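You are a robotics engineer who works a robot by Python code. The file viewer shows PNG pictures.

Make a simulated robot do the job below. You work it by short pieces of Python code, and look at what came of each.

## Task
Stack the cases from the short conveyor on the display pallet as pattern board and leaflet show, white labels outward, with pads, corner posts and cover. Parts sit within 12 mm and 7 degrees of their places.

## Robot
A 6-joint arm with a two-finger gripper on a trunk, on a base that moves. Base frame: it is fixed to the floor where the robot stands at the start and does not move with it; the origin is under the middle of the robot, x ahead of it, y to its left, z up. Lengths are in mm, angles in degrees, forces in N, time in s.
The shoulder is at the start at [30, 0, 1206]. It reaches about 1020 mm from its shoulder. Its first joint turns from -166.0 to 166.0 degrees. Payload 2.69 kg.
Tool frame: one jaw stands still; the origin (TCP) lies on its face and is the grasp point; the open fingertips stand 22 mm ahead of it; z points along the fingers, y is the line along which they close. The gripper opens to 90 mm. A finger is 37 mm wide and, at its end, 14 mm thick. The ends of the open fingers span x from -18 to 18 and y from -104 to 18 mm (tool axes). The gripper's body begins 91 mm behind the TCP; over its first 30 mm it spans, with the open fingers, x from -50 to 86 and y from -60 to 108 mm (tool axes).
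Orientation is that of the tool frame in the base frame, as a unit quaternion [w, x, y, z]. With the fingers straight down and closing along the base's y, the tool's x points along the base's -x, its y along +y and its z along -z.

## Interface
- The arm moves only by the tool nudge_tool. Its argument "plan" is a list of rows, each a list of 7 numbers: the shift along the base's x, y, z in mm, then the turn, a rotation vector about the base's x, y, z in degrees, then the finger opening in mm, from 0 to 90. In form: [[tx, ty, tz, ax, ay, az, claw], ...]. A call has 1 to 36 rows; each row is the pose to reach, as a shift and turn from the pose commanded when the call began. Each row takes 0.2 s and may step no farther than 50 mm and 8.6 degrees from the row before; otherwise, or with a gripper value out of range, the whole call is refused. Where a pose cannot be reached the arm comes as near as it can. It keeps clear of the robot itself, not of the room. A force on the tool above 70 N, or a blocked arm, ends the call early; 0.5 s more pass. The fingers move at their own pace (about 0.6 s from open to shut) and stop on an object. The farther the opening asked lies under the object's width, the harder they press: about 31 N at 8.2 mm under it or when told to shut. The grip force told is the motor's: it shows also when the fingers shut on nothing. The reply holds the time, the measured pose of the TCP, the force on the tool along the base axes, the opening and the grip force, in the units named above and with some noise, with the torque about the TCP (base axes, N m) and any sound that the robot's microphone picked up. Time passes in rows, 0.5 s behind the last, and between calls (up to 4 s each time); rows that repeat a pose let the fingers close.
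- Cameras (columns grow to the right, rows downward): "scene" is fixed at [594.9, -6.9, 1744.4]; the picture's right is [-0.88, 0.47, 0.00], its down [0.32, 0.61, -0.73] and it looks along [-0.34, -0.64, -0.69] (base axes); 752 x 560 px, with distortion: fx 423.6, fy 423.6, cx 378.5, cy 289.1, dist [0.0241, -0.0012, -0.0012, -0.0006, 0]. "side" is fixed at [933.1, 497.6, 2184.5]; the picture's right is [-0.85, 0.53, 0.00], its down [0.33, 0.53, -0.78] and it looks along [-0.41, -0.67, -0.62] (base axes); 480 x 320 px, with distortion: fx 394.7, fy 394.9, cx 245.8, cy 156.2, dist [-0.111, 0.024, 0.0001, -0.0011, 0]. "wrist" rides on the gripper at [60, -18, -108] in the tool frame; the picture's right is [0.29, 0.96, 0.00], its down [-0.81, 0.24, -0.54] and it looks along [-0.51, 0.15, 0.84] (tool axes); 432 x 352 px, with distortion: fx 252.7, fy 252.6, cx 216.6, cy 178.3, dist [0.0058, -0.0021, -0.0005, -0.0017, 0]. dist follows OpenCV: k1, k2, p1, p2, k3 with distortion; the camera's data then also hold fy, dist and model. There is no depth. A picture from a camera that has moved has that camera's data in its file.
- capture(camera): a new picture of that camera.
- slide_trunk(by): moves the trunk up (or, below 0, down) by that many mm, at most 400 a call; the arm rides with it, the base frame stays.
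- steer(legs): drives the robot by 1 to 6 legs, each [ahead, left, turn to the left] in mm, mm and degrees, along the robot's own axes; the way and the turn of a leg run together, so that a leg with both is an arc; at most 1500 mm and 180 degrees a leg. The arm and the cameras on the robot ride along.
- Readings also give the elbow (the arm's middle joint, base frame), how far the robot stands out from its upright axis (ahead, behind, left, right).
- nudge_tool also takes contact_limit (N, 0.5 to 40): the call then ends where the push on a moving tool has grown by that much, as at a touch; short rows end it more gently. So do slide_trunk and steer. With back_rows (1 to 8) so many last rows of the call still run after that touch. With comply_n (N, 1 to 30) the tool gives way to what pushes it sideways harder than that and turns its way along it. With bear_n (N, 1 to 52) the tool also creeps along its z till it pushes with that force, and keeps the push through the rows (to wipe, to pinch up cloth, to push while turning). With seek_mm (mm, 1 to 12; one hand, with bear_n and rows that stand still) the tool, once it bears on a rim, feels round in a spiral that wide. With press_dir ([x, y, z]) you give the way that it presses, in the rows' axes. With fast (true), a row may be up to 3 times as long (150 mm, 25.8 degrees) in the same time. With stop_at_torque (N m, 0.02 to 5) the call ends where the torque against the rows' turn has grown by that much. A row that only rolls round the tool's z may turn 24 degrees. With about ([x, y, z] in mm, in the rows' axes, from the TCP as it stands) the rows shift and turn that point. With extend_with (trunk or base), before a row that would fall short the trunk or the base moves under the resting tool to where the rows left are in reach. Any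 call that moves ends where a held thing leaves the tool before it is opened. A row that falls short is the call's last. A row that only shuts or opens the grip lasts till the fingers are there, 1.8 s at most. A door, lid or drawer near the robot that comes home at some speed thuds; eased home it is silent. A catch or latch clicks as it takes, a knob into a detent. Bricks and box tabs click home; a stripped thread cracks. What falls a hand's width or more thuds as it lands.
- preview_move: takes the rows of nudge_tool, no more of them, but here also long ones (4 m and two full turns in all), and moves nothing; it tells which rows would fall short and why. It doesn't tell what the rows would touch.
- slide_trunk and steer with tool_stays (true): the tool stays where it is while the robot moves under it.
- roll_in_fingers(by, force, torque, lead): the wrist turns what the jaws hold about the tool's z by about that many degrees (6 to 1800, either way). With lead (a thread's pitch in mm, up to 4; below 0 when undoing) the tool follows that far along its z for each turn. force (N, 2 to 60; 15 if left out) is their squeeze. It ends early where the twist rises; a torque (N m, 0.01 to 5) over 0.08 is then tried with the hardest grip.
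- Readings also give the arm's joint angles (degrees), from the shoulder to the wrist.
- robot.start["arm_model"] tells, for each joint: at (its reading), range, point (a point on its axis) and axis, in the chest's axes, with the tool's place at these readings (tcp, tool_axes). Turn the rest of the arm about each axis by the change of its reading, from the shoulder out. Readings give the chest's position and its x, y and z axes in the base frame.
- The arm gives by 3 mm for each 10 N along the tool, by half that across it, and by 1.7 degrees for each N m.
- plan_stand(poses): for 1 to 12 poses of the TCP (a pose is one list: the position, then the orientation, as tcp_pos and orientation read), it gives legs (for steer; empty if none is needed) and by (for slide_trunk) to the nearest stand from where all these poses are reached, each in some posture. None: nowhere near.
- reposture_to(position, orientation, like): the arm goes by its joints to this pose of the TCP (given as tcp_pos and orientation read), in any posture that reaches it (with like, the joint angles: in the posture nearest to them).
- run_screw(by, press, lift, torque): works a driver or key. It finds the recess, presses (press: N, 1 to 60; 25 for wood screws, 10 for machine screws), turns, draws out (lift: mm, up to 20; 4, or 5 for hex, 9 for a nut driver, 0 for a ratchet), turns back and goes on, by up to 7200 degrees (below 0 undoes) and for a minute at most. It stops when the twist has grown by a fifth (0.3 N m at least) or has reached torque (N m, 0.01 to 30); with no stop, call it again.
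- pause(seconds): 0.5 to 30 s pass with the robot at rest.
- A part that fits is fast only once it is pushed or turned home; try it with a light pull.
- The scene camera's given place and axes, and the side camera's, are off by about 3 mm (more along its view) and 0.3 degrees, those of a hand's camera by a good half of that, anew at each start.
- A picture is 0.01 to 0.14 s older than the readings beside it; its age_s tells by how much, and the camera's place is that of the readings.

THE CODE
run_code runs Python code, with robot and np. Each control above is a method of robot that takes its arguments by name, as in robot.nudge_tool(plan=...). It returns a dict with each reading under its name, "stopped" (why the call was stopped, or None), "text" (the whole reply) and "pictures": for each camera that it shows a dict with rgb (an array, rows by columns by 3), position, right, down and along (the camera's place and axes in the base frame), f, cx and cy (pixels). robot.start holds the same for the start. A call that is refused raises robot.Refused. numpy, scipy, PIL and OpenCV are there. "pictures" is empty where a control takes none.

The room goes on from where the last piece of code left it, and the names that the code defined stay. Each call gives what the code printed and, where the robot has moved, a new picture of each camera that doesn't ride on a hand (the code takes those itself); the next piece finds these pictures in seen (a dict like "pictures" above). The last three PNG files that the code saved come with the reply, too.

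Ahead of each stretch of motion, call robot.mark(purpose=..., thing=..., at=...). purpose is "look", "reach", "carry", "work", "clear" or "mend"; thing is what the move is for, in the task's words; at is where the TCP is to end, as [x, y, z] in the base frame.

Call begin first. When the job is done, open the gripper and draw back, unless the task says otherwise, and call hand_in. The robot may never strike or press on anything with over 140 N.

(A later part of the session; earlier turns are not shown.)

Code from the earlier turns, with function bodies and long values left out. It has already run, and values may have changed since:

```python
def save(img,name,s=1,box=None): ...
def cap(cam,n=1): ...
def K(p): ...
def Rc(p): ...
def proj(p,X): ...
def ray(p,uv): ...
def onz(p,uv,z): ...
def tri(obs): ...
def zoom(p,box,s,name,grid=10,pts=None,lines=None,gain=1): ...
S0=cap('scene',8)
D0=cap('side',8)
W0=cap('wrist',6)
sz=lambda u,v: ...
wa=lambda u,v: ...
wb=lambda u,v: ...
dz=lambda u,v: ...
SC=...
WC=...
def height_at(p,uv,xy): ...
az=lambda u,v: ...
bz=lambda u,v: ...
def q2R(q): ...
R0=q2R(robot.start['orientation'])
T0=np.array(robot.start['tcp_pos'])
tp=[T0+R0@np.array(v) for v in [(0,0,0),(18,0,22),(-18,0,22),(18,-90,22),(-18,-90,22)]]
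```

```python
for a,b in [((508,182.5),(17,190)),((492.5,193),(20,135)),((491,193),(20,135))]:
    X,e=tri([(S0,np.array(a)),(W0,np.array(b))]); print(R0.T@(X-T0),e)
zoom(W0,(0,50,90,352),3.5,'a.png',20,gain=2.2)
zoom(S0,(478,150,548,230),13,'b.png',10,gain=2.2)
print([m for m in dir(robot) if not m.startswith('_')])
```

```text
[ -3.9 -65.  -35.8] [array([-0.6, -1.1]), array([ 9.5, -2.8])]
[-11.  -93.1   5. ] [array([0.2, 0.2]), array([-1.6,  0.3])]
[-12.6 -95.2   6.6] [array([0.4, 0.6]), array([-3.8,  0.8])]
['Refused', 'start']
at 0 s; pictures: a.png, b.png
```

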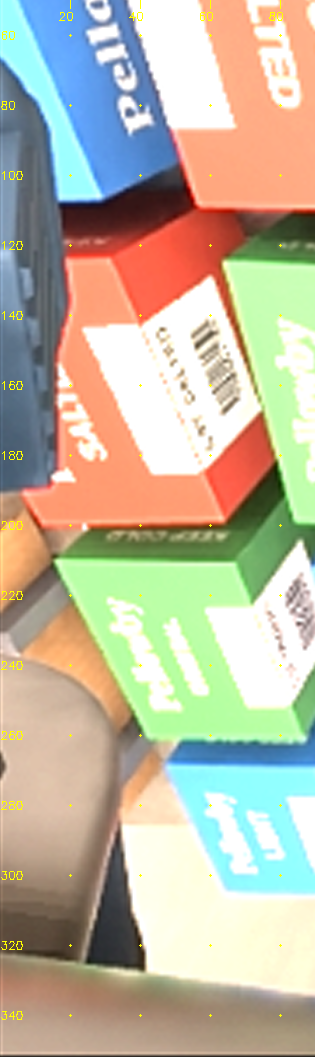

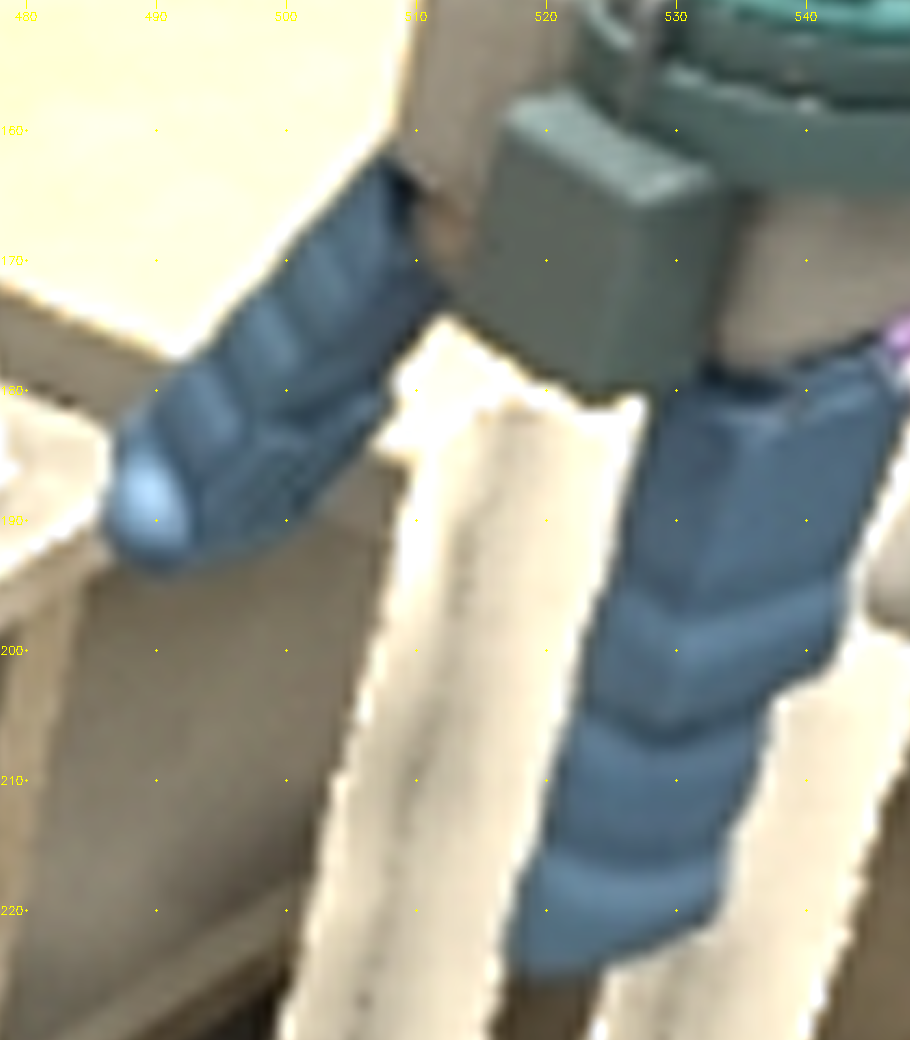

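```python
from scipy.spatial.transform import Rotation as Rot, Slerp
def Rz(a): return Rot.from_euler('z',a,degrees=True).as_matrix()
RD=np.diag([-1.,1,-1])
def down(yaw): return Rz(yaw)@RD
class St: pass
st=St(); st.p=T0.copy(); st.R=R0.copy(); st.g=90.; st.last=robot.start
def brief(r):
    print('t',r['time'],'tcp',r['tcp_pos'],'F',r['force'],'M',r['ft_torque'],'open',r['opening'],r['grip_force'],'J',r['joint angles'],'stop',r['stopped'])
def path(wps,v=45,w=8.0,blend=0,ease=True):
    """wps: list of (p,R,g). rows of absolute poses, corners rounded"""
    P=[st.p]+[np.array(x[0],float) for x in wps]; Rs=[st.R]+[x[1] for x in wps]; G=[st.g]+[x[2] for x in wps]
    L=[max(np.linalg.norm(P[i+1]-P[i])/v,np.degrees(Rot.from_matrix(Rs[i+1]@Rs[i].T).magnitude())/w,1e-3) for i in range(len(wps))]
    s=np.r_[0,np.cumsum(L)]; T=s[-1]
    sl=Slerp(s,Rot.from_matrix(Rs)); P=np.array(P)
    a=min(1.5,T) if ease else 0
    n=max(1,int(np.ceil(T+a))); t=np.arange(1,n+1)/n*(T+a)
    if a>0: u=np.where(t<a,t*t/(2*a),np.where(t>T,T-(T+a-t)**2/(2*a),t-a/2))
    else: u=t
    u=np.clip(u,0,T); out=[]
    for x in u:
        b=min(blend,x,T-x); xs=np.clip(x+np.linspace(-b,b,9),0,T)
        p=np.array([np.interp(xs,s,P[:,k]).mean() for k in range(3)])
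        out.append((p,sl(xs).mean().as_matrix(),float(np.interp(x,s,G))))
    return out
def rel(rows): return [list(map(float,np.r_[p-st.p,Rot.from_matrix(R@st.R.T).as_rotvec(degrees=True),g])) for p,R,g in rows]
def sync(r):
    st.p=np.array(r['tcp_pos'],float); st.R=q2R(r['orientation'])
def run(rows,quiet=False,**kw):
    for i in range(0,len(rows),36):
        ch=rows[i:i+36]
        r=robot.nudge_tool(plan=rel(ch),**kw); st.last=r; st.g=ch[-1][2]
        if r['stopped'] or 'bear_n' in kw or 'comply_n' in kw: sync(r)
        else: st.p,st.R=ch[-1][0].copy(),ch[-1][1].copy()
        if r['stopped']: break
    if not quiet: brief(r)
    return r
def go(wps,v=45,w=8.0,blend=0,ease=True,**kw): return run(path(wps,v,w,blend,ease),**kw)
def ex(a): return np.array([np.cos(np.radians(a)),np.sin(np.radians(a)),0])
def ey(a): return ex(a+90)
Z=np.array([0,0,1.])
c=np.array([-26.1,-587.9,933])
tgt=c+ey(16.2)*57+Z*60
robot.mark(purpose='reach',thing='green case',at=list(map(float,tgt)))
r=go([(tgt,down(16.2),90)])
print(r['text'])
W1=cap('wrist',4); S1=cap('scene',4)
def casepts(c,a,L=162,W=108): return np.array([c+ex(a)*sx*L/2+ey(a)*sy*W/2 for sx,sy in [(-1,-1),(-1,1),(1,1),(1,-1),(-1,-1)]])
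zoom(W1,(0,0,432,352),2.8,'a.png',40,lines=[proj(W1,casepts(c,16.2))])
zoom(S1,(420,190,570,370),6,'b.png',20)
```

```text
t 2.8 tcp [-42.6, -531.4, 990.0] F [-0.1, 0.5, 0.0] M [-0.03, -0.02, 0.02] open 90.1 0.1 J [97.8, 37.1, 0.0, 105.7, -0.1, 37.1, -113.7] stop None
time: 2.8
tcp_pos: [-42.6, -531.4, 990.0]
orientation: [0.0, -0.139, 0.99, 0.001]
force: [-0.1, 0.5, 0.0]
ft_torque: [-0.03, -0.02, 0.02]
opening: 90.1
grip_force: 0.1
joint angles: [97.8, 37.1, 0.0, 105.7, -0.1, 37.1, -113.7]
elbow: [-5.1, -273.0, 1506.1]
joints allow a turn about the tool's z of: [280.0, -50.0]
trunk travel left (down, up): [-275.0, 265.0]
robot x, y, heading: [0.4, -2.5, 0.2]
stands out: [270.0, 270.0, 270.0, 640.0]
chest position: [-0.3, -3.7, 1205.6]
chest axes: [[1.0, 0.0, 0.0], [0.0, 1.0, 0.0028], [0.0, -0.0028, 1.0]]
at 3 s; pictures: scene, side, a.png, b.png
```

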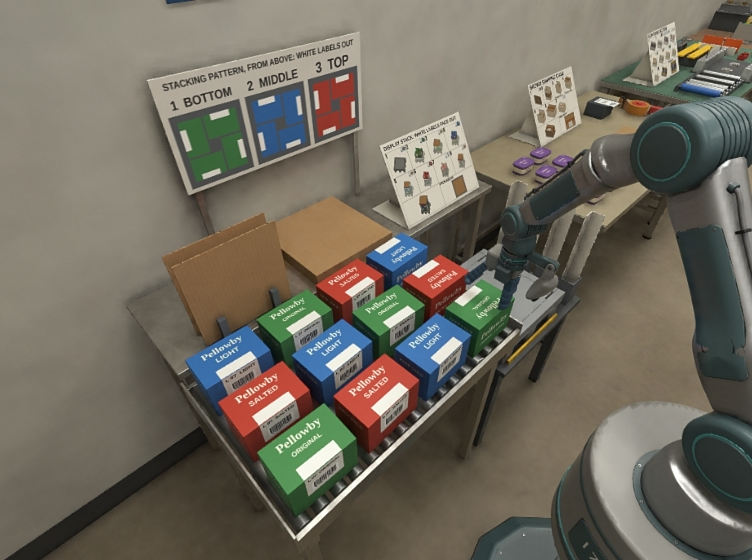

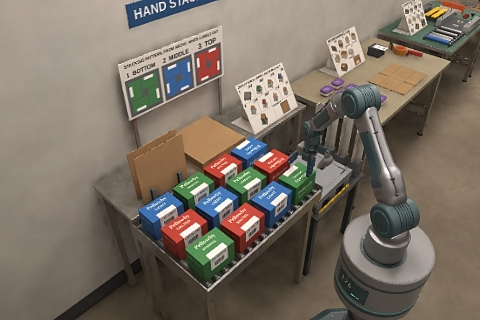

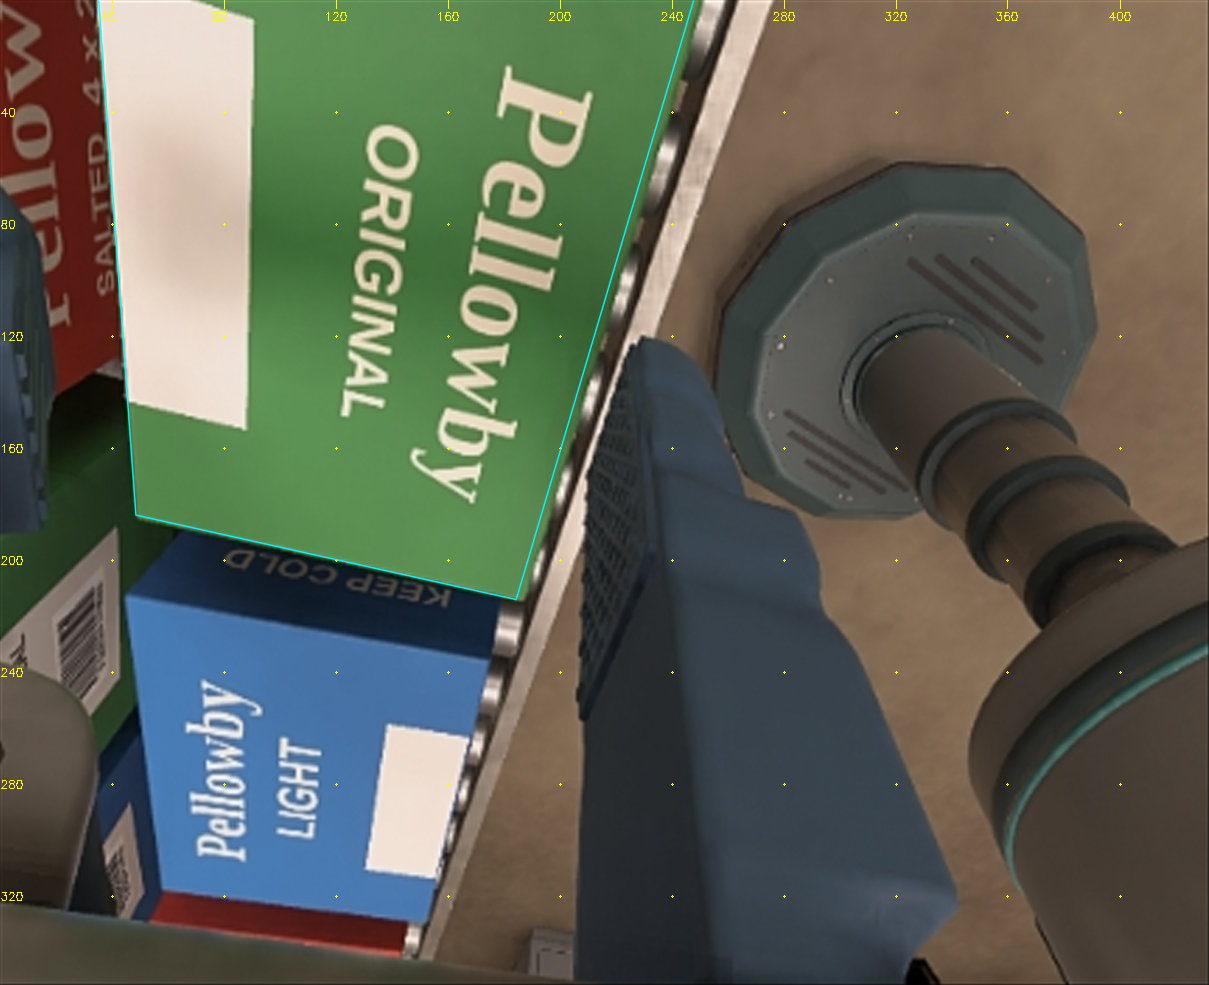

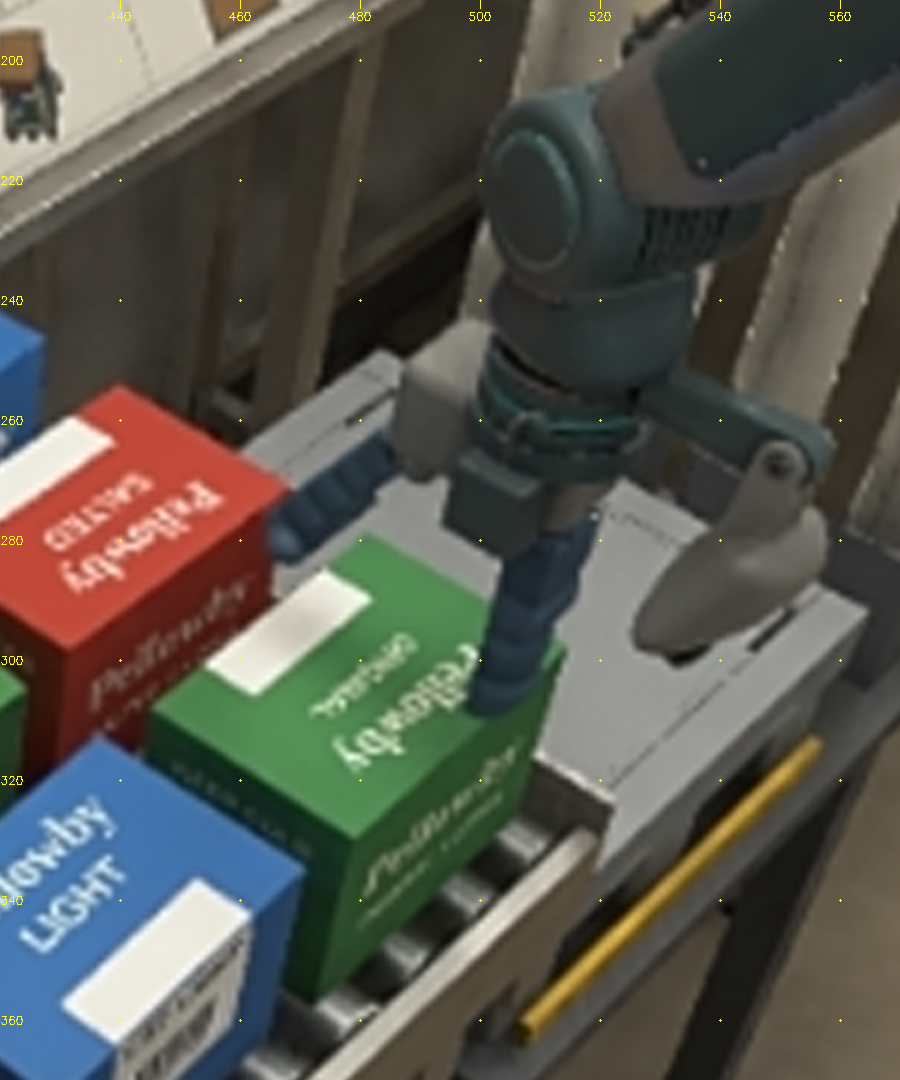

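```python
def totool(p,T,R):
    q=dict(p); q['position']=R.T@(p['position']-T)
    for k in('right','down','along'): q[k]=R.T@p[k]
    return q
T1=np.array(r['tcp_pos']);R1=q2R(r['orientation'])
A0=totool(S0,T0,R0);A1=totool(S1,T1,R1);AW=totool(W1,T1,R1)
print(tri([(A0,np.array((489.5,188.5))),(A1,np.array((467.3,280.8)))]))
print(tri([(A0,np.array((558,204))),(A1,np.array((533.5,300)))]))
print(tri([(A0,np.array((579,156))),(A1,np.array((549.5,267)))]))
for A,uv in [(A0,(490,194)),(A1,(468,284)),(A0,(486.3,188)),(A1,(464.7,280))]:
    d=ray(A,uv)[0]; print([A['position']+d*(x-A['position'][0])/d[0] for x in(-18,-9,0)])
zoom(S1,(455,245,565,320),10,'a.png',10,gain=1.8,pts=proj(A1,[(0,0,0),(18,0,22),(-18,0,22),(18,-90,22),(-18,-90,22)]))
zoom(S1,(255,180,420,300),7,'b.png',10,gain=1.5)
zoom(S1,(375,105,485,235),9,'c.png',0,gain=1)
```

```text
(array([ -13.9, -102.4,   -3. ]), [array([ 0.1, -0.1]), array([-0.1,  0.1])])
(array([-14.1,  78.3, -61.4]), [array([-0.4,  0.2]), array([ 0.3, -0.2])])
(array([  -4.4,   82.3, -156.1]), [array([ 0.9, -0.5]), array([-0.6,  0.4])])
[array([-18. , -93.6,   5.3]), array([  -9. , -102.7,   12.6]), array([   0. , -111.8,   19.8])]
[array([-18. , -95.9,   1.3]), array([  -9. , -101.1,   10.4]), array([   0. , -106.3,   19.6])]
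[array([ -18. , -108.6,   -2.1]), array([  -9. , -118. ,    5.1]), array([   0. , -127.3,   12.3])]
[array([ -18. , -107.9,   -5.2]), array([  -9. , -113.2,    3.9]), array([   0. , -118.5,   13. ])]
at 3 s; pictures: a.png, b.png, c.png
```

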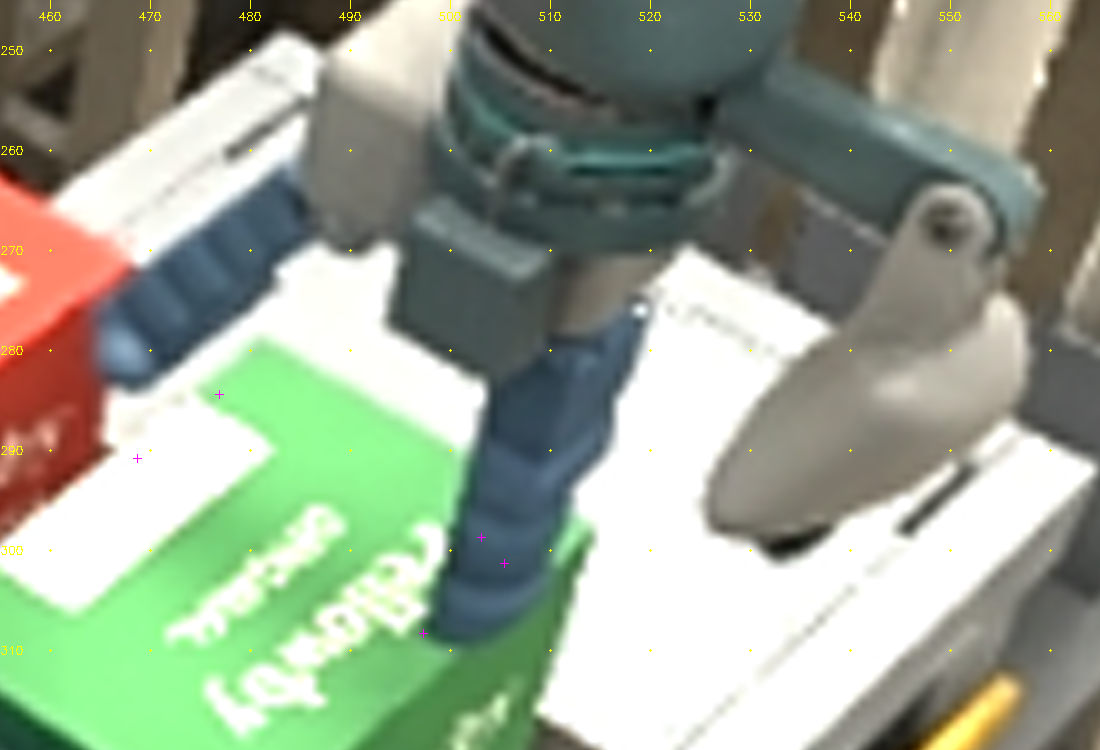

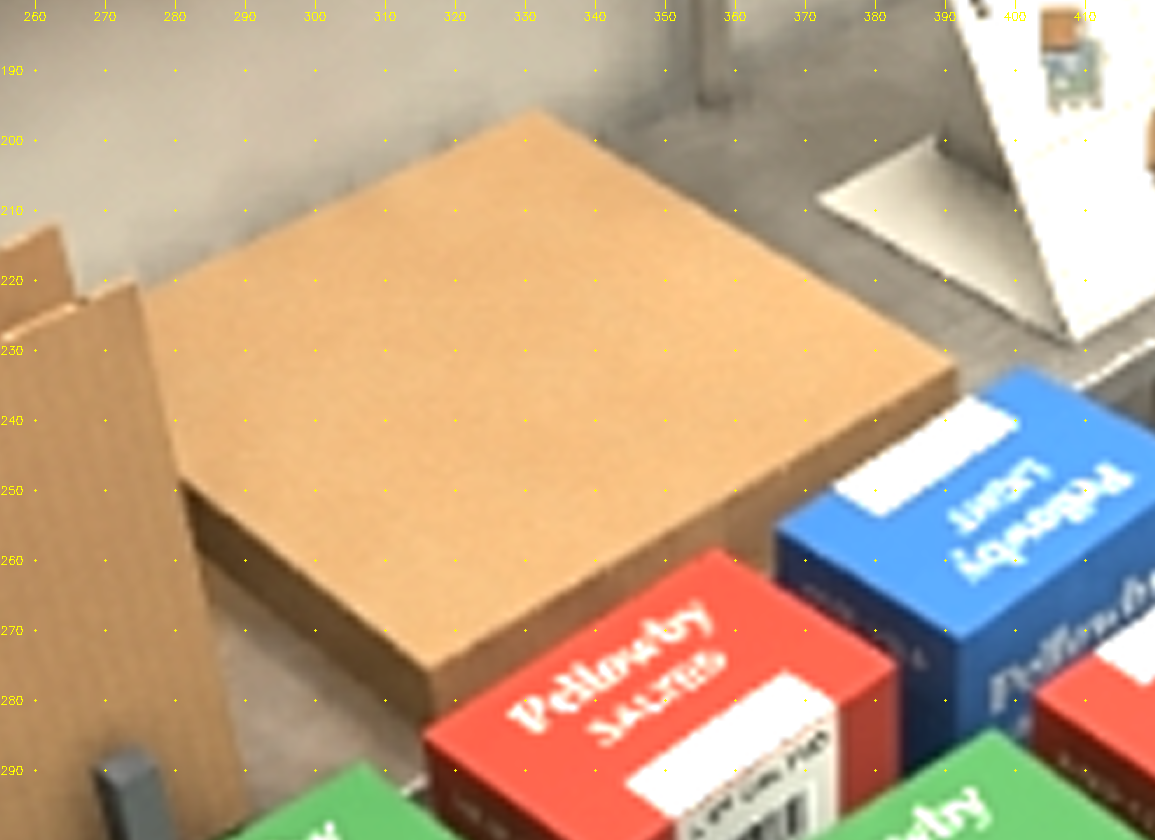

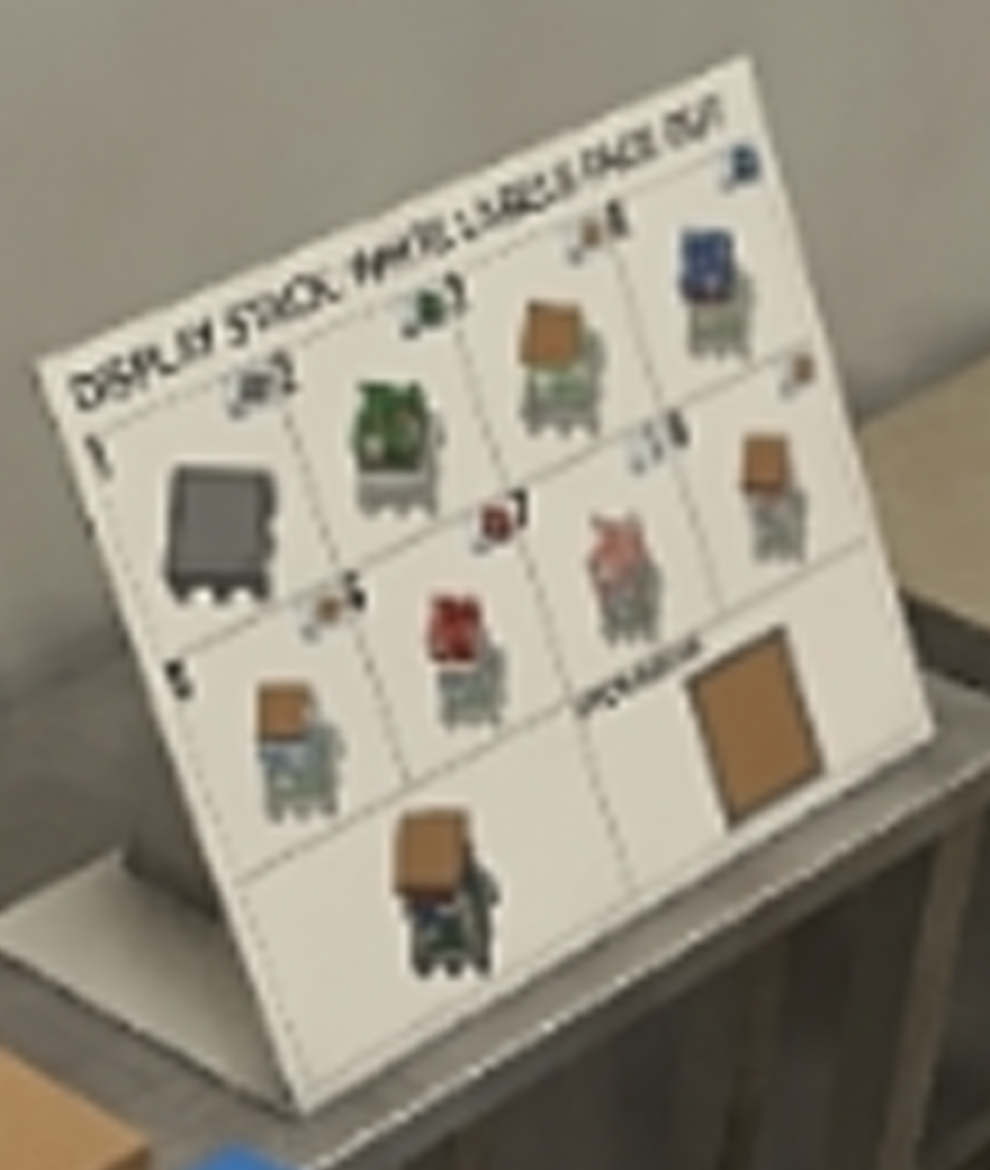

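```python
w3=lambda u,v:np.array([u/2.8,v/2.8])
print(tri([(W1,w3(136,515)),(W0,wa(756,556))]), tri([(W1,w3(523,601)),(W0,wa(1076,557))]))
print(tri([(W1,w3(246,429)),(W0,wa(825,446))]), tri([(W1,w3(253,19)),(W0,wa(793,119))]))
P=onz(W1,[w3(136,515),w3(98,0),w3(523,601),w3(700,0)],933); print((P-T1)@R1)
zoom(W1,(0,55,40,200),7,'a.png',10,gain=2.5)
zoom(W1,(195,110,270,270),7,'b.png',10,gain=2.5)
```

```text
(array([  67. , -616.5,  932.9]), [array([0.6, 0.4]), array([-0.3, -0.2])]) (array([  35.7, -511.4,  933.5]), [array([0., 0.]), array([-0.1, -0. ])])
(array([  24.5, -600.1,  932.1]), [array([-0.2, -0.1]), array([0.1, 0. ])]) (array([ -63.3, -625.6,  933.1]), [array([0.2, 0.9]), array([-0.1, -0.3])])
[[ -81.6 -112.5   56.8]
 [  40.8 -113.2   56.8]
 [ -81.2   -2.4   57. ]
 [  74.1   -4.    57. ]]
at 3 s; pictures: a.png, b.png
```

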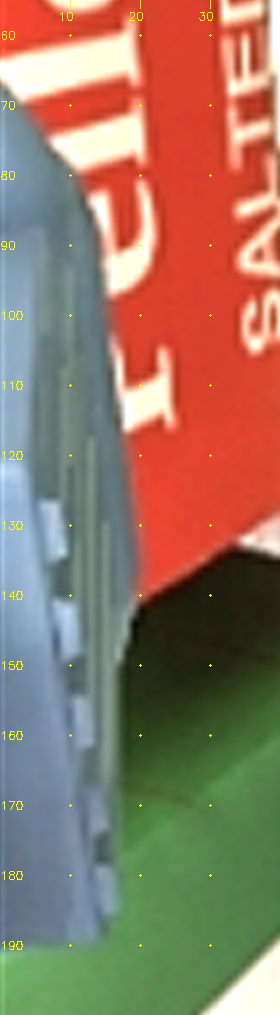

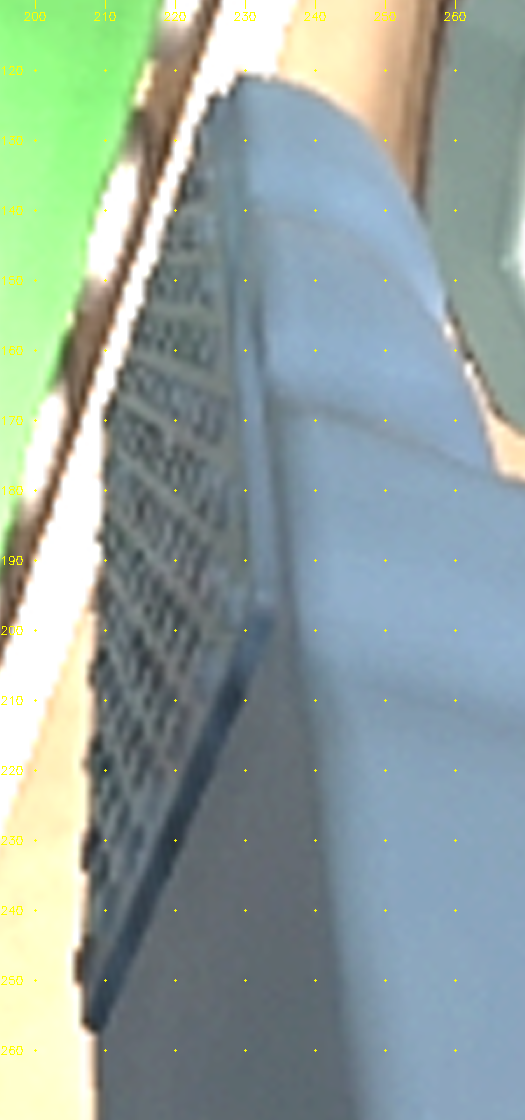

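```python
for uv in [(227,123),(231,197),(207,255),(209,168)]:
    d=ray(AW,uv)[0]; print(uv,AW['position']+d*(0-AW['position'][1])/d[1])
for uv in [(10,80),(13,86),(20,139),(16,188),(4,121),(4.5,88)]:
    d=ray(AW,uv)[0]; print(uv,[AW['position']+d*(x-AW['position'][0])/d[0] for x in ((18,16) if uv[1]<125 else (-18,-16))])
print(AW['position'])
```

```text
(227, 123) [17.9  0.  21. ]
(231, 197) [ 15.2   0.  -41.3]
(207, 255) [-13.9   0.  -41.3]
(209, 168) [-18.3   0.   33.2]
(10, 80) [array([ 18. , -90.1,  -3.3]), array([ 16. , -93.4,   1.5])]
(13, 86) [array([ 18. , -86. ,  -8.2]), array([ 16. , -89.1,  -3.5])]
(20, 139) [array([-18. , -99.7,  12.3]), array([-16. , -97.6,   9.3])]
(16, 188) [array([-18. , -79.5, -23.3]), array([-16. , -78. , -25.5])]
(4, 121) [array([ 18. , -71.7, -35. ]), array([ 16. , -74.2, -31.6])]
(4.5, 88) [array([ 18. , -86.5, -12. ]), array([ 16. , -89.6,  -7.5])]
[  61.3  -18.7 -108. ]
at 3 s; pictures: none, as the robot has not moved
```

```python
def tilt(yaw,al):
    # fingers lean from straight down toward -ey(yaw); fixed jaw on the outer, lower side
    z=-np.cos(np.radians(al))*Z-np.sin(np.radians(al))*ey(yaw); y=np.cos(np.radians(al))*ey(yaw)-np.sin(np.radians(al))*Z
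    return np.c_[np.cross(y,z),y,z]
yaw=16.4
E=T1+R1@np.array([0,-3.2,57]); E[2]=933
Rg=tilt(yaw,45)
tip=E-Z*52
Pg=tip-Rg[:,2]*22
rows=path([(st.p+ey(yaw)*22-Z*35,tilt(yaw,22),90),(Pg+ey(yaw)*10,Rg,90)],v=30,w=7,blend=1)
print(robot.preview_move(plan=rel(rows))['text'])
print(E,Pg,len(rows))
```

```text
would fall short: row 4, 5, 6, 7, 8 (row 4: joint 6 at its end (1 is at the shoulder); short by 7.0 mm and 3.0 degrees; another posture of the arm reaches the last pose; with extend_with the robot looks for a place from which the rows are in reach)
[ -41.7 -534.4  933. ] [ -46.1 -519.4  896.6] 8
at 3 s; pictures: scene, side
```

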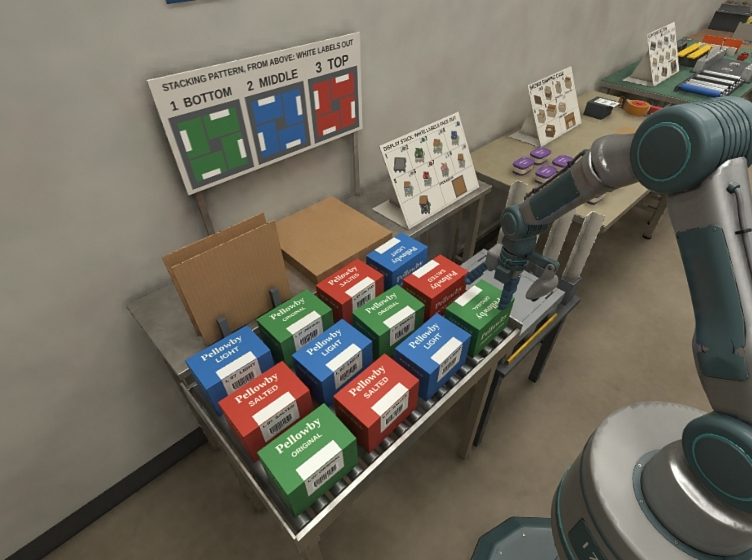

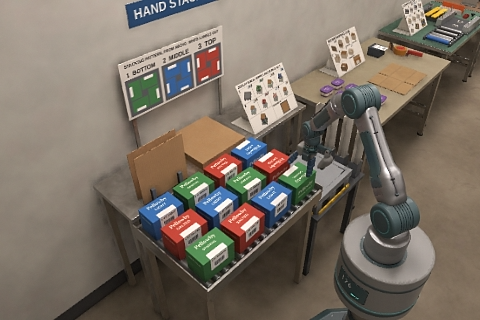

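```python
AM=robot.start['arm_model']
qa=np.array(AM['at']); AP=np.array(AM['point']); AX=np.array(AM['axis']); RNG=np.array(AM['range'])
JI=[0,1,3,4,5,6]
def rod(a,t):
    a=a/np.linalg.norm(a); Kx=np.array([[0,-a[2],a[1]],[a[2],0,-a[0]],[-a[1],a[0],0]]); return np.eye(3)+np.sin(t)*Kx+(1-np.cos(t))*Kx@Kx
def fk(q,full=False):
    R=np.eye(3);t=np.zeros(3);pts=[];axs=[]
    for j in JI:
        pts.append(R@AP[j]+t); axs.append(R@AX[j])
        Rj=rod(AX[j],np.radians(q[j]-qa[j])); t=t+R@(AP[j]-Rj@AP[j]); R=R@Rj
    p=R@np.array(AM['tcp'])+t; Rt=R@np.array(AM['tool_axes']).T
    return (p,Rt,np.array(pts),np.array(axs)) if full else (p,Rt)
def chest(r=None):
    r=r or st.last; return np.array(r['chest position'],float),np.array(r['chest axes'],float).T
def ik(p,R,q0,ch=None,it=40):
    c,C=ch or chest(); p=C.T@(np.array(p)-c); R=C.T@R; q=np.array(q0,float)
    for i in range(it):
        a,Ra,pts,axs=fk(q,True)
        e=np.r_[(p-a)/300,Rot.from_matrix(R@Ra.T).as_rotvec()]
        if np.linalg.norm(e)<1e-4: break
        J=np.r_[np.cross(axs,a-pts).T/300,axs.T]
        d=np.linalg.solve(J.T@J+1e-4*np.eye(6),J.T@e); d*=min(1,0.3/np.abs(d).max())
        q[JI]+=np.degrees(d)
    return q,np.linalg.norm(e)
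def track(rows,ch=None,q0=None):
    q=np.array(q0 if q0 is not None else st.last['joint angles'],float); out=[]
    for p,R,g in rows:
        q,e=ik(p,R,q,ch); out.append(np.r_[q,e*300])
    return np.array(out)
c0,C0=chest(); p,R=fk(st.last['joint angles']); print(c0+C0@p, st.last['tcp_pos'])
for dzz in (0,-120,-200,-270):
    print(dzz); print(track(rows,(c0+Z*dzz,C0))[[0,3,5,7]])
```

```text
[ -43.2 -530.2  993.5] [-42.6, -531.4, 990.0]
0
[[  98.2   36.8    0.   107.3    1.7   33.8 -115.8    0. ]
 [ 103.6   35.9    0.   123.7   86.4   11.1 -204.4    0. ]
 [ 107.5   42.7    0.   129.7  139.1   30.4 -261.7    0. ]
 [ 109.9   49.5    0.   131.1  144.    45.5 -270.5    0. ]]
-120
[[  98.2   25.8    0.   103.6    1.3   48.5 -115.2    0. ]
 [ 103.6   20.9    0.   122.3   33.7   20.2 -150.1    0. ]
 [ 107.5   24.7    0.   131.5  110.9   20.7 -230.7    0. ]
 [ 109.9   30.1    0.   135.4  131.8   34.2 -254.7    0. ]]
-200
[[  98.2   20.5    0.    98.2    1.1   59.2 -114.9    0. ]
 [ 103.6   13.1    0.   118.3   22.    30.8 -137.2    0. ]
 [ 107.5   14.3    0.   129.3   76.3   19.9 -193.9    0. ]
 [ 109.9   18.     0.   134.7  113.6   27.2 -233.6    0. ]]
-270
[[  98.2   17.4    0.    91.5    1.    69.  -114.7    0. ]
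 [ 103.6    8.     0.   112.8   17.1   40.7 -131.2    0. ]
 [ 107.5    7.     0.   125.2   51.4   25.  -167.     0. ]
 [ 109.9    9.1    0.   131.8   89.5   24.8 -206.9    0. ]]
at 3 s; pictures: none, as the robot has not moved
```

```python
def wfk(q,ch=None):
    c,C=ch or chest(); p,R=fk(q); return c+C@p,C@R
def jpath(qs,gs,v=45,w=8.0,jv=14,blend=0.,end=None):
    """joint-space path through qs (first = present); returns rows"""
    qs=np.array(qs,float); n=len(qs)-1; u=np.linspace(0,n,n*40+1)
    Q=np.array([np.interp(u,np.arange(n+1),qs[:,k]) for k in range(7)]).T
    if blend:
        Q2=Q.copy()
        for i in range(len(u)):
            b=int(min(blend*40,i,len(u)-1-i)); Q2[i]=Q[i-b:i+b+1].mean(0)
        Q=Q2
    PR=[wfk(q) for q in Q]; off=st.p-PR[0][0]; offR=Rot.from_matrix(st.R@PR[0][1].T).as_rotvec()
    ds=[max(np.linalg.norm(PR[i+1][0]-PR[i][0])/v,np.degrees(Rot.from_matrix(PR[i+1][1]@PR[i][1].T).magnitude())/w,np.abs(Q[i+1]-Q[i]).max()/jv,1e-6) for i in range(len(u)-1)]
    s=np.r_[0,np.cumsum(ds)];T=s[-1];a=min(1.5,T);m=int(np.ceil(T+a));t=np.arange(1,m+1)/m*(T+a)
    x=np.clip(np.where(t<a,t*t/(2*a),np.where(t>T,T-(T+a-t)**2/(2*a),t-a/2)),0,T); out=[]
    for xx in x:
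        q=np.array([np.interp(xx,s,Q[:,k]) for k in range(7)]); p,R=wfk(q); f=1-xx/T
        out.append((p+off*f,Rot.from_rotvec(offR*f).as_matrix()@R,float(np.interp(np.interp(xx,s,u),np.arange(n+1),gs))))
    return out
qn=np.array(st.last['joint angles'])
qg,e=ik(Pg+ey(yaw)*8,Rg,[110,49,0,131,-36,-45,-90]); print(qg,e)
qm=(qn+qg)/2; pm,Rm=wfk(qm); print(pm)
qm,e=ik(E+ey(yaw)*28+Z*15,Rm,qm); print(qm,e)
rows=jpath([qn,qm,qg],[90,90,90],v=25,w=6,blend=0.3)
def show(rows,O,yaw):
    B=np.c_[ex(yaw),ey(yaw),Z]
    for p,R,g in rows: print([((p+R@np.array(v)-O)@B).round(0) for v in [(18,0,22),(-18,0,22),(0,-96,3),(0,90,-55)]])
show(rows,E,yaw)
print(robot.preview_move(plan=rel(rows))['text'])
```

```text
[109.7  49.5   0.  130.8 -35.9 -45.3 -90.3] 6.694876990863994e-05
[ -97.  -539.2  911.3]
[  98.5   35.8    0.   126.2    9.3   -4.4 -124.4] 7.265754330134618e-05
[array([-17.,   1.,  32.]), array([19.,  1., 32.]), array([  1., -95.,  54.]), array([  2.,  93., 106.])]
[array([-15.,   1.,  18.]), array([21.,  1., 17.]), array([  4., -92.,  47.]), array([ 5., 99., 84.])]
[array([-15.,   4.,   6.]), array([21.,  4.,  4.]), array([  6., -86.,  43.]), array([  7., 108.,  62.])]
[array([-19.,  10.,  -1.]), array([17., 10., -5.]), array([  4., -77.,  42.]), array([  6., 118.,  45.])]
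[array([-32.,  16.,  -9.]), array([  3.,  15., -16.]), array([ -8., -67.,  39.]), array([ -4., 127.,  26.])]
[array([-47.,  16., -21.]), array([-12.,  15., -29.]), array([-21., -63.,  33.]), array([-18., 130.,   4.])]
[array([-52.,  12., -33.]), array([-17.,  11., -40.]), array([-24., -61.,  29.]), array([-26., 128., -19.])]
[array([-46.,   9., -42.]), array([-11.,   8., -47.]), array([-20., -58.,  27.]), array([-23., 126., -36.])]
[array([-35.,   8., -48.]), array([  1.,   7., -51.]), array([-12., -53.,  27.]), array([-15., 126., -50.])]
[array([-23.,   8., -51.]), array([ 13.,   7., -52.]), array([ -3., -48.,  29.]), array([ -4., 126., -59.])]
[array([-18.,   8., -52.]), array([ 18.,   8., -52.]), array([  0., -46.,  29.]), array([  0., 126., -61.])]
every row is in reach
at 3 s; pictures: scene, side
```

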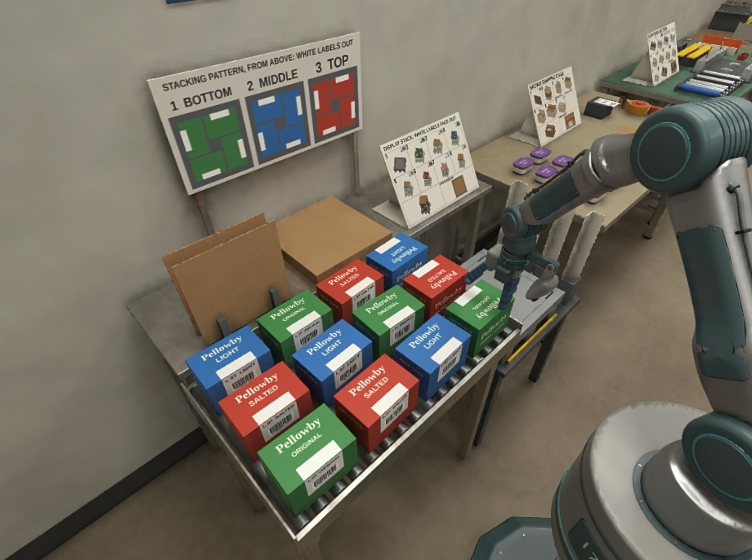

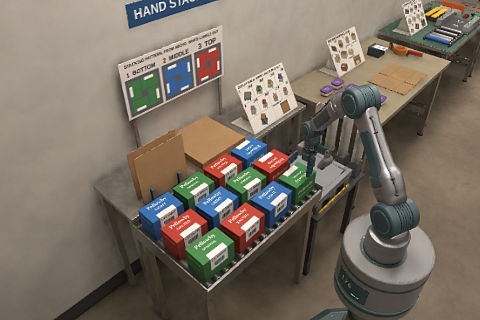

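```python
qm,e=ik(E+ey(yaw)*48+Z*15+ex(yaw)*10,Rm,qm)
rows=jpath([qn,qm,qg],[90,88,84],v=25,w=6,blend=0.3)
robot.mark(purpose='reach',thing='green case',at=list(map(float,Pg)))
r=run(rows)
print(Pg+ey(yaw)*8, Rot.from_matrix(q2R(r['orientation'])@Rg.T).as_rotvec(degrees=True))
W2=cap('wrist',3); S2=cap('scene',3)
cc=E-ey(yaw)*54.7
zoom(W2,(0,0,432,352),2.8,'a.png',40,lines=[proj(W2,casepts(cc,yaw,163,109.5))],gain=1.4)
zoom(S2,(420,230,600,400),6,'b.png',20,gain=1.4)
```

```text
t 5.3 tcp [-47.3, -507.5, 896.7] F [-0.4, -0.2, 0.3] M [-0.01, 0.03, 0.0] open 84.1 0.1 J [110.0, 49.2, 0.0, 131.8, -35.9, -46.2, -91.0] stop None
[ -48.4 -511.8  896.6] [-0.2 -0.1  0. ]
at 5 s; pictures: scene, side, a.png, b.png
```

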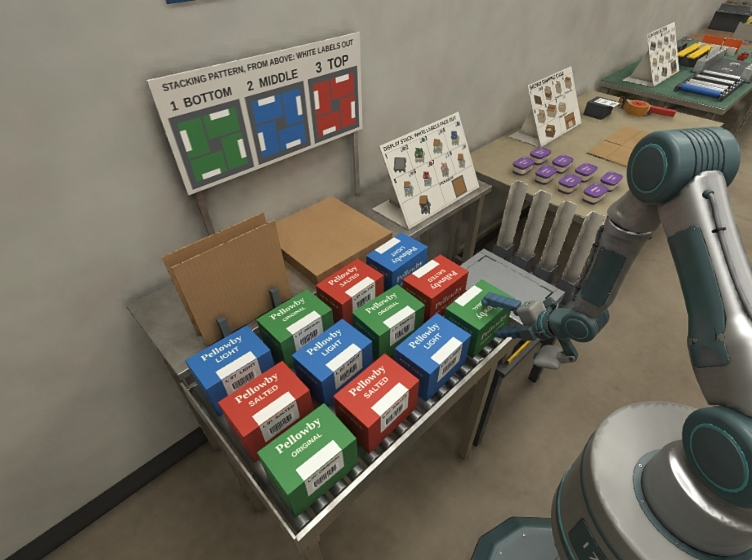

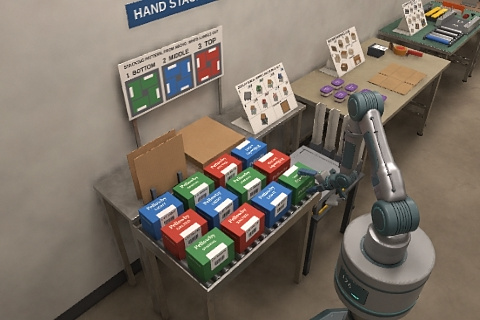

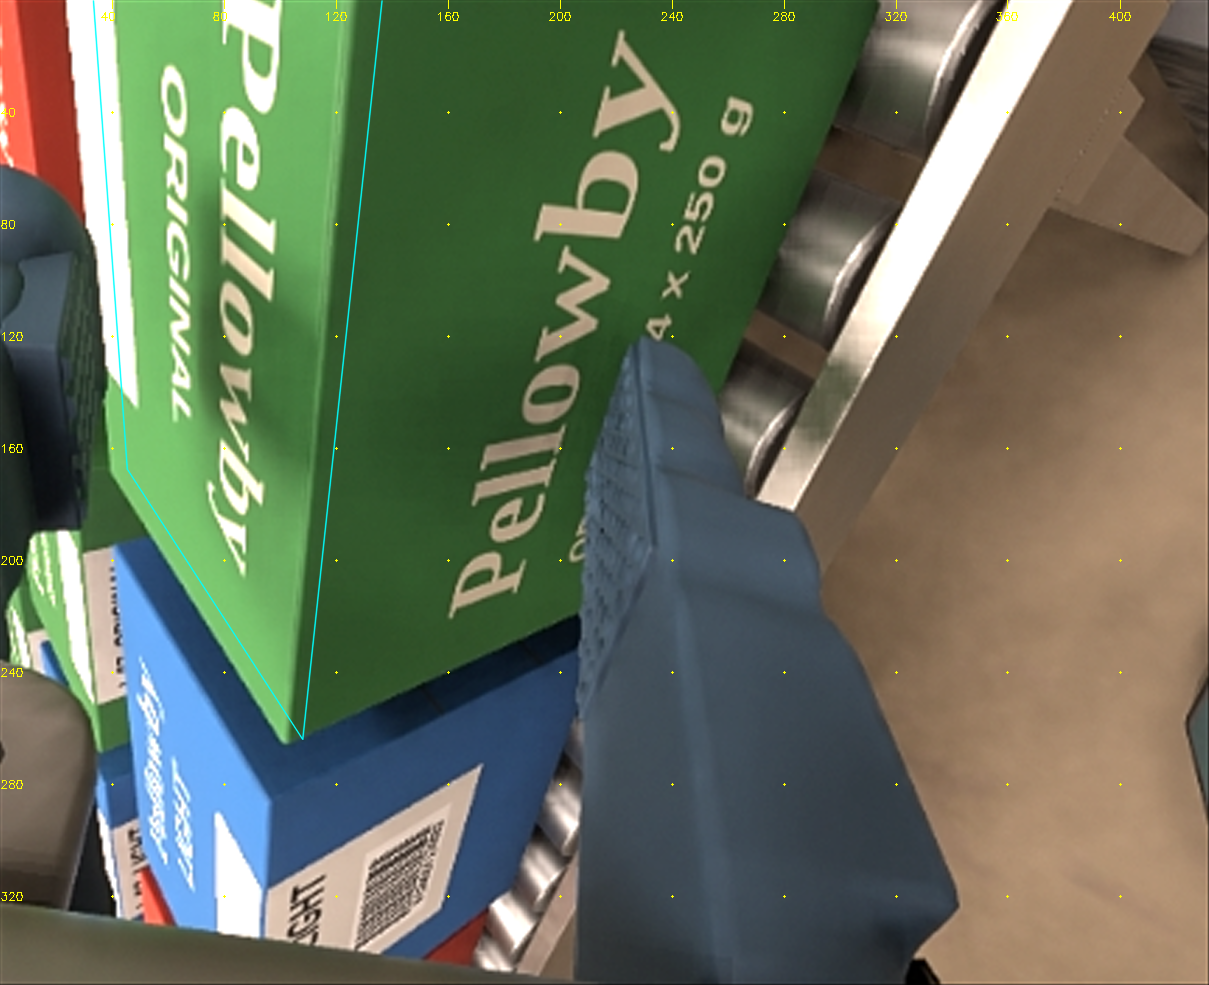

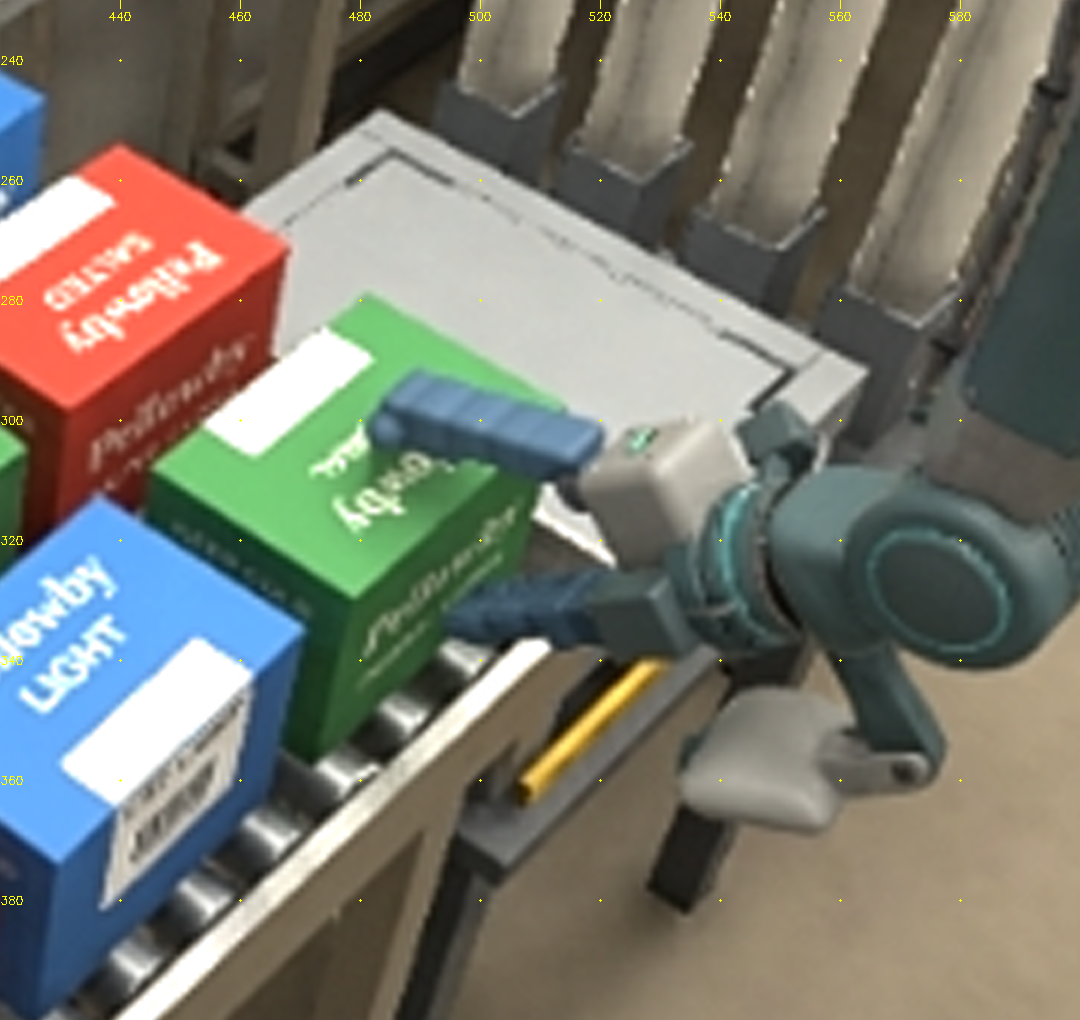

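```python
T2=np.array(r['tcp_pos']);R2=q2R(r['orientation'])
print(totool(W2,T2,R2)['position'],totool(W0,T0,R0)['position'])
print(tri([(W2,w3(286,742)),(W1,w3(523,601)),(W0,wa(1076,557))]))
print(tri([(W2,w3(286,742)),(S0,sz(988,347))]))
print(tri([(W2,w3(272,801)),(S0,sz(962,369))]),tri([(W2,w3(272,801)),(W0,wa(1062,633))]))
print(wfk(r['joint angles'])[0],T2,r['chest position'],r['chest axes'])
W2b=cap('wrist'); print(W2b['position'],W2['position'])
A2=totool(S2,T2,R2)
zoom(S2,(470,280,560,350),12,'b.png',10,gain=1.6,pts=proj(A2,[(0,0,0),(18,0,22),(-18,0,22),(-18,-88,5)]))
```

```text
[  60.   -18.6 -107.5] [  60.2  -18.2 -105.7]
(array([  34.4, -511.8,  936.3]), [array([ 0.7, -0.7]), array([-0.,  1.]), array([-0.1, -0.3])])
(array([  37.1, -513.1,  936.4]), [array([-1.2, -0.7]), array([0.1, 0.3])])
(array([  66.7, -508.2,  934.3]), [array([1.8, 1. ]), array([-0.2, -0.5])]) (array([  62.2, -508.4,  936.2]), [array([-0. , -0.2]), array([0., 0.])])
[ -47.  -506.4  899.8] [ -47.3 -507.5  896.7] [0.1, -3.0, 1206.2] [[1.0, 0.0, 0.0005], [0.0, 1.0, 0.0026], [-0.0005, -0.0026, 1.0]]
[-122.7 -463.8  985.6] [-122.7 -463.8  985.6]
at 5 s; pictures: b.png
```

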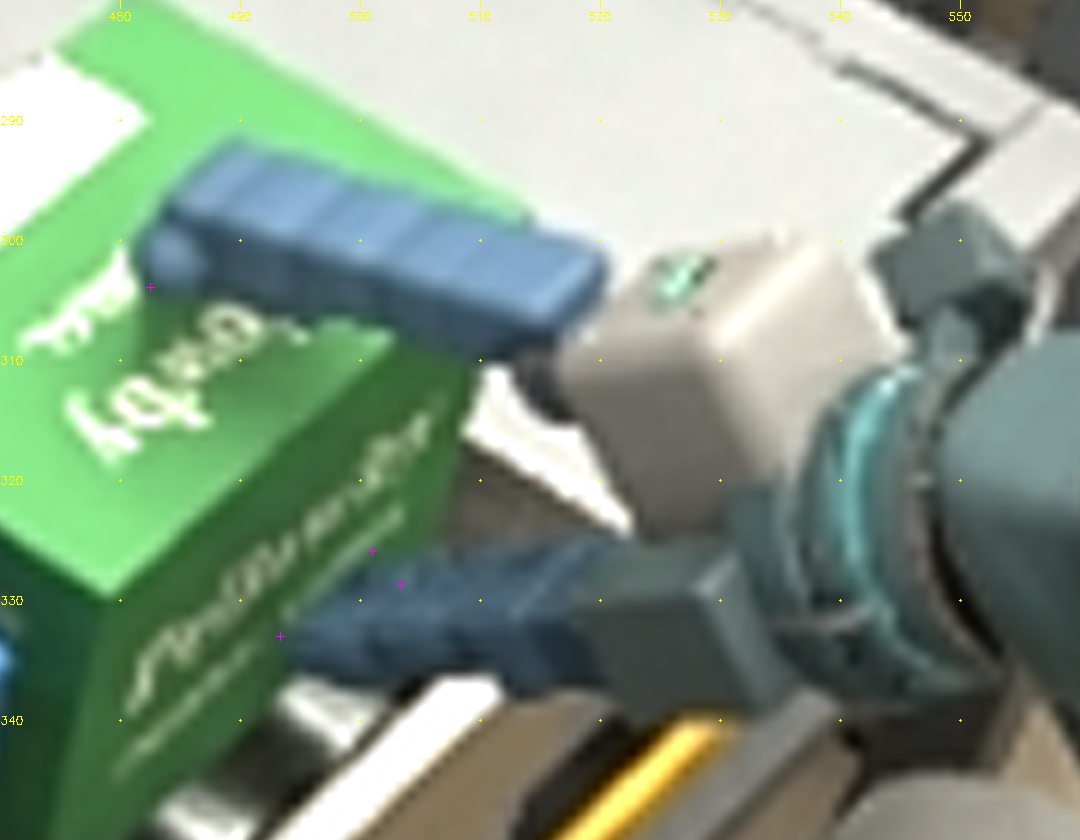

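```python
B=np.c_[ex(yaw),ey(yaw),Z]
def fb(r): print('  F(along,out,up)',np.array(r['force'])@B,'M',(np.array(r['ft_torque'])@B).round(2).tolist(),'tip',(np.array(r['tcp_pos'])+q2R(r['orientation'])[:,2]*22-E)@B,'open',r['opening'],r['grip_force'])
r=run([(st.p-ey(yaw)*d+Z*d*0.2,st.R,80) for d in (4,8,11,13,15)],contact_limit=1.5); fb(r)
```

```text
t 6.7 tcp [-47.2, -518.8, 900.1] F [-0.3, -0.3, -0.2] M [0.0, -0.01, 0.0] open 80.2 0.0 J [109.2, 49.1, 0.0, 130.5, -35.9, -44.9, -89.7] stop stopped in row 4: the force on the tool changed by as much as was asked; the commanded pose now lies on the row's line, as far along as the tool got
  F(along,out,up) [-0.4 -0.2 -0.2] M [-0.0, -0.01, 0.0] tip [ -0.8   0.9 -48.4] open 80.2 0.0
at 7 s; pictures: scene, side
```

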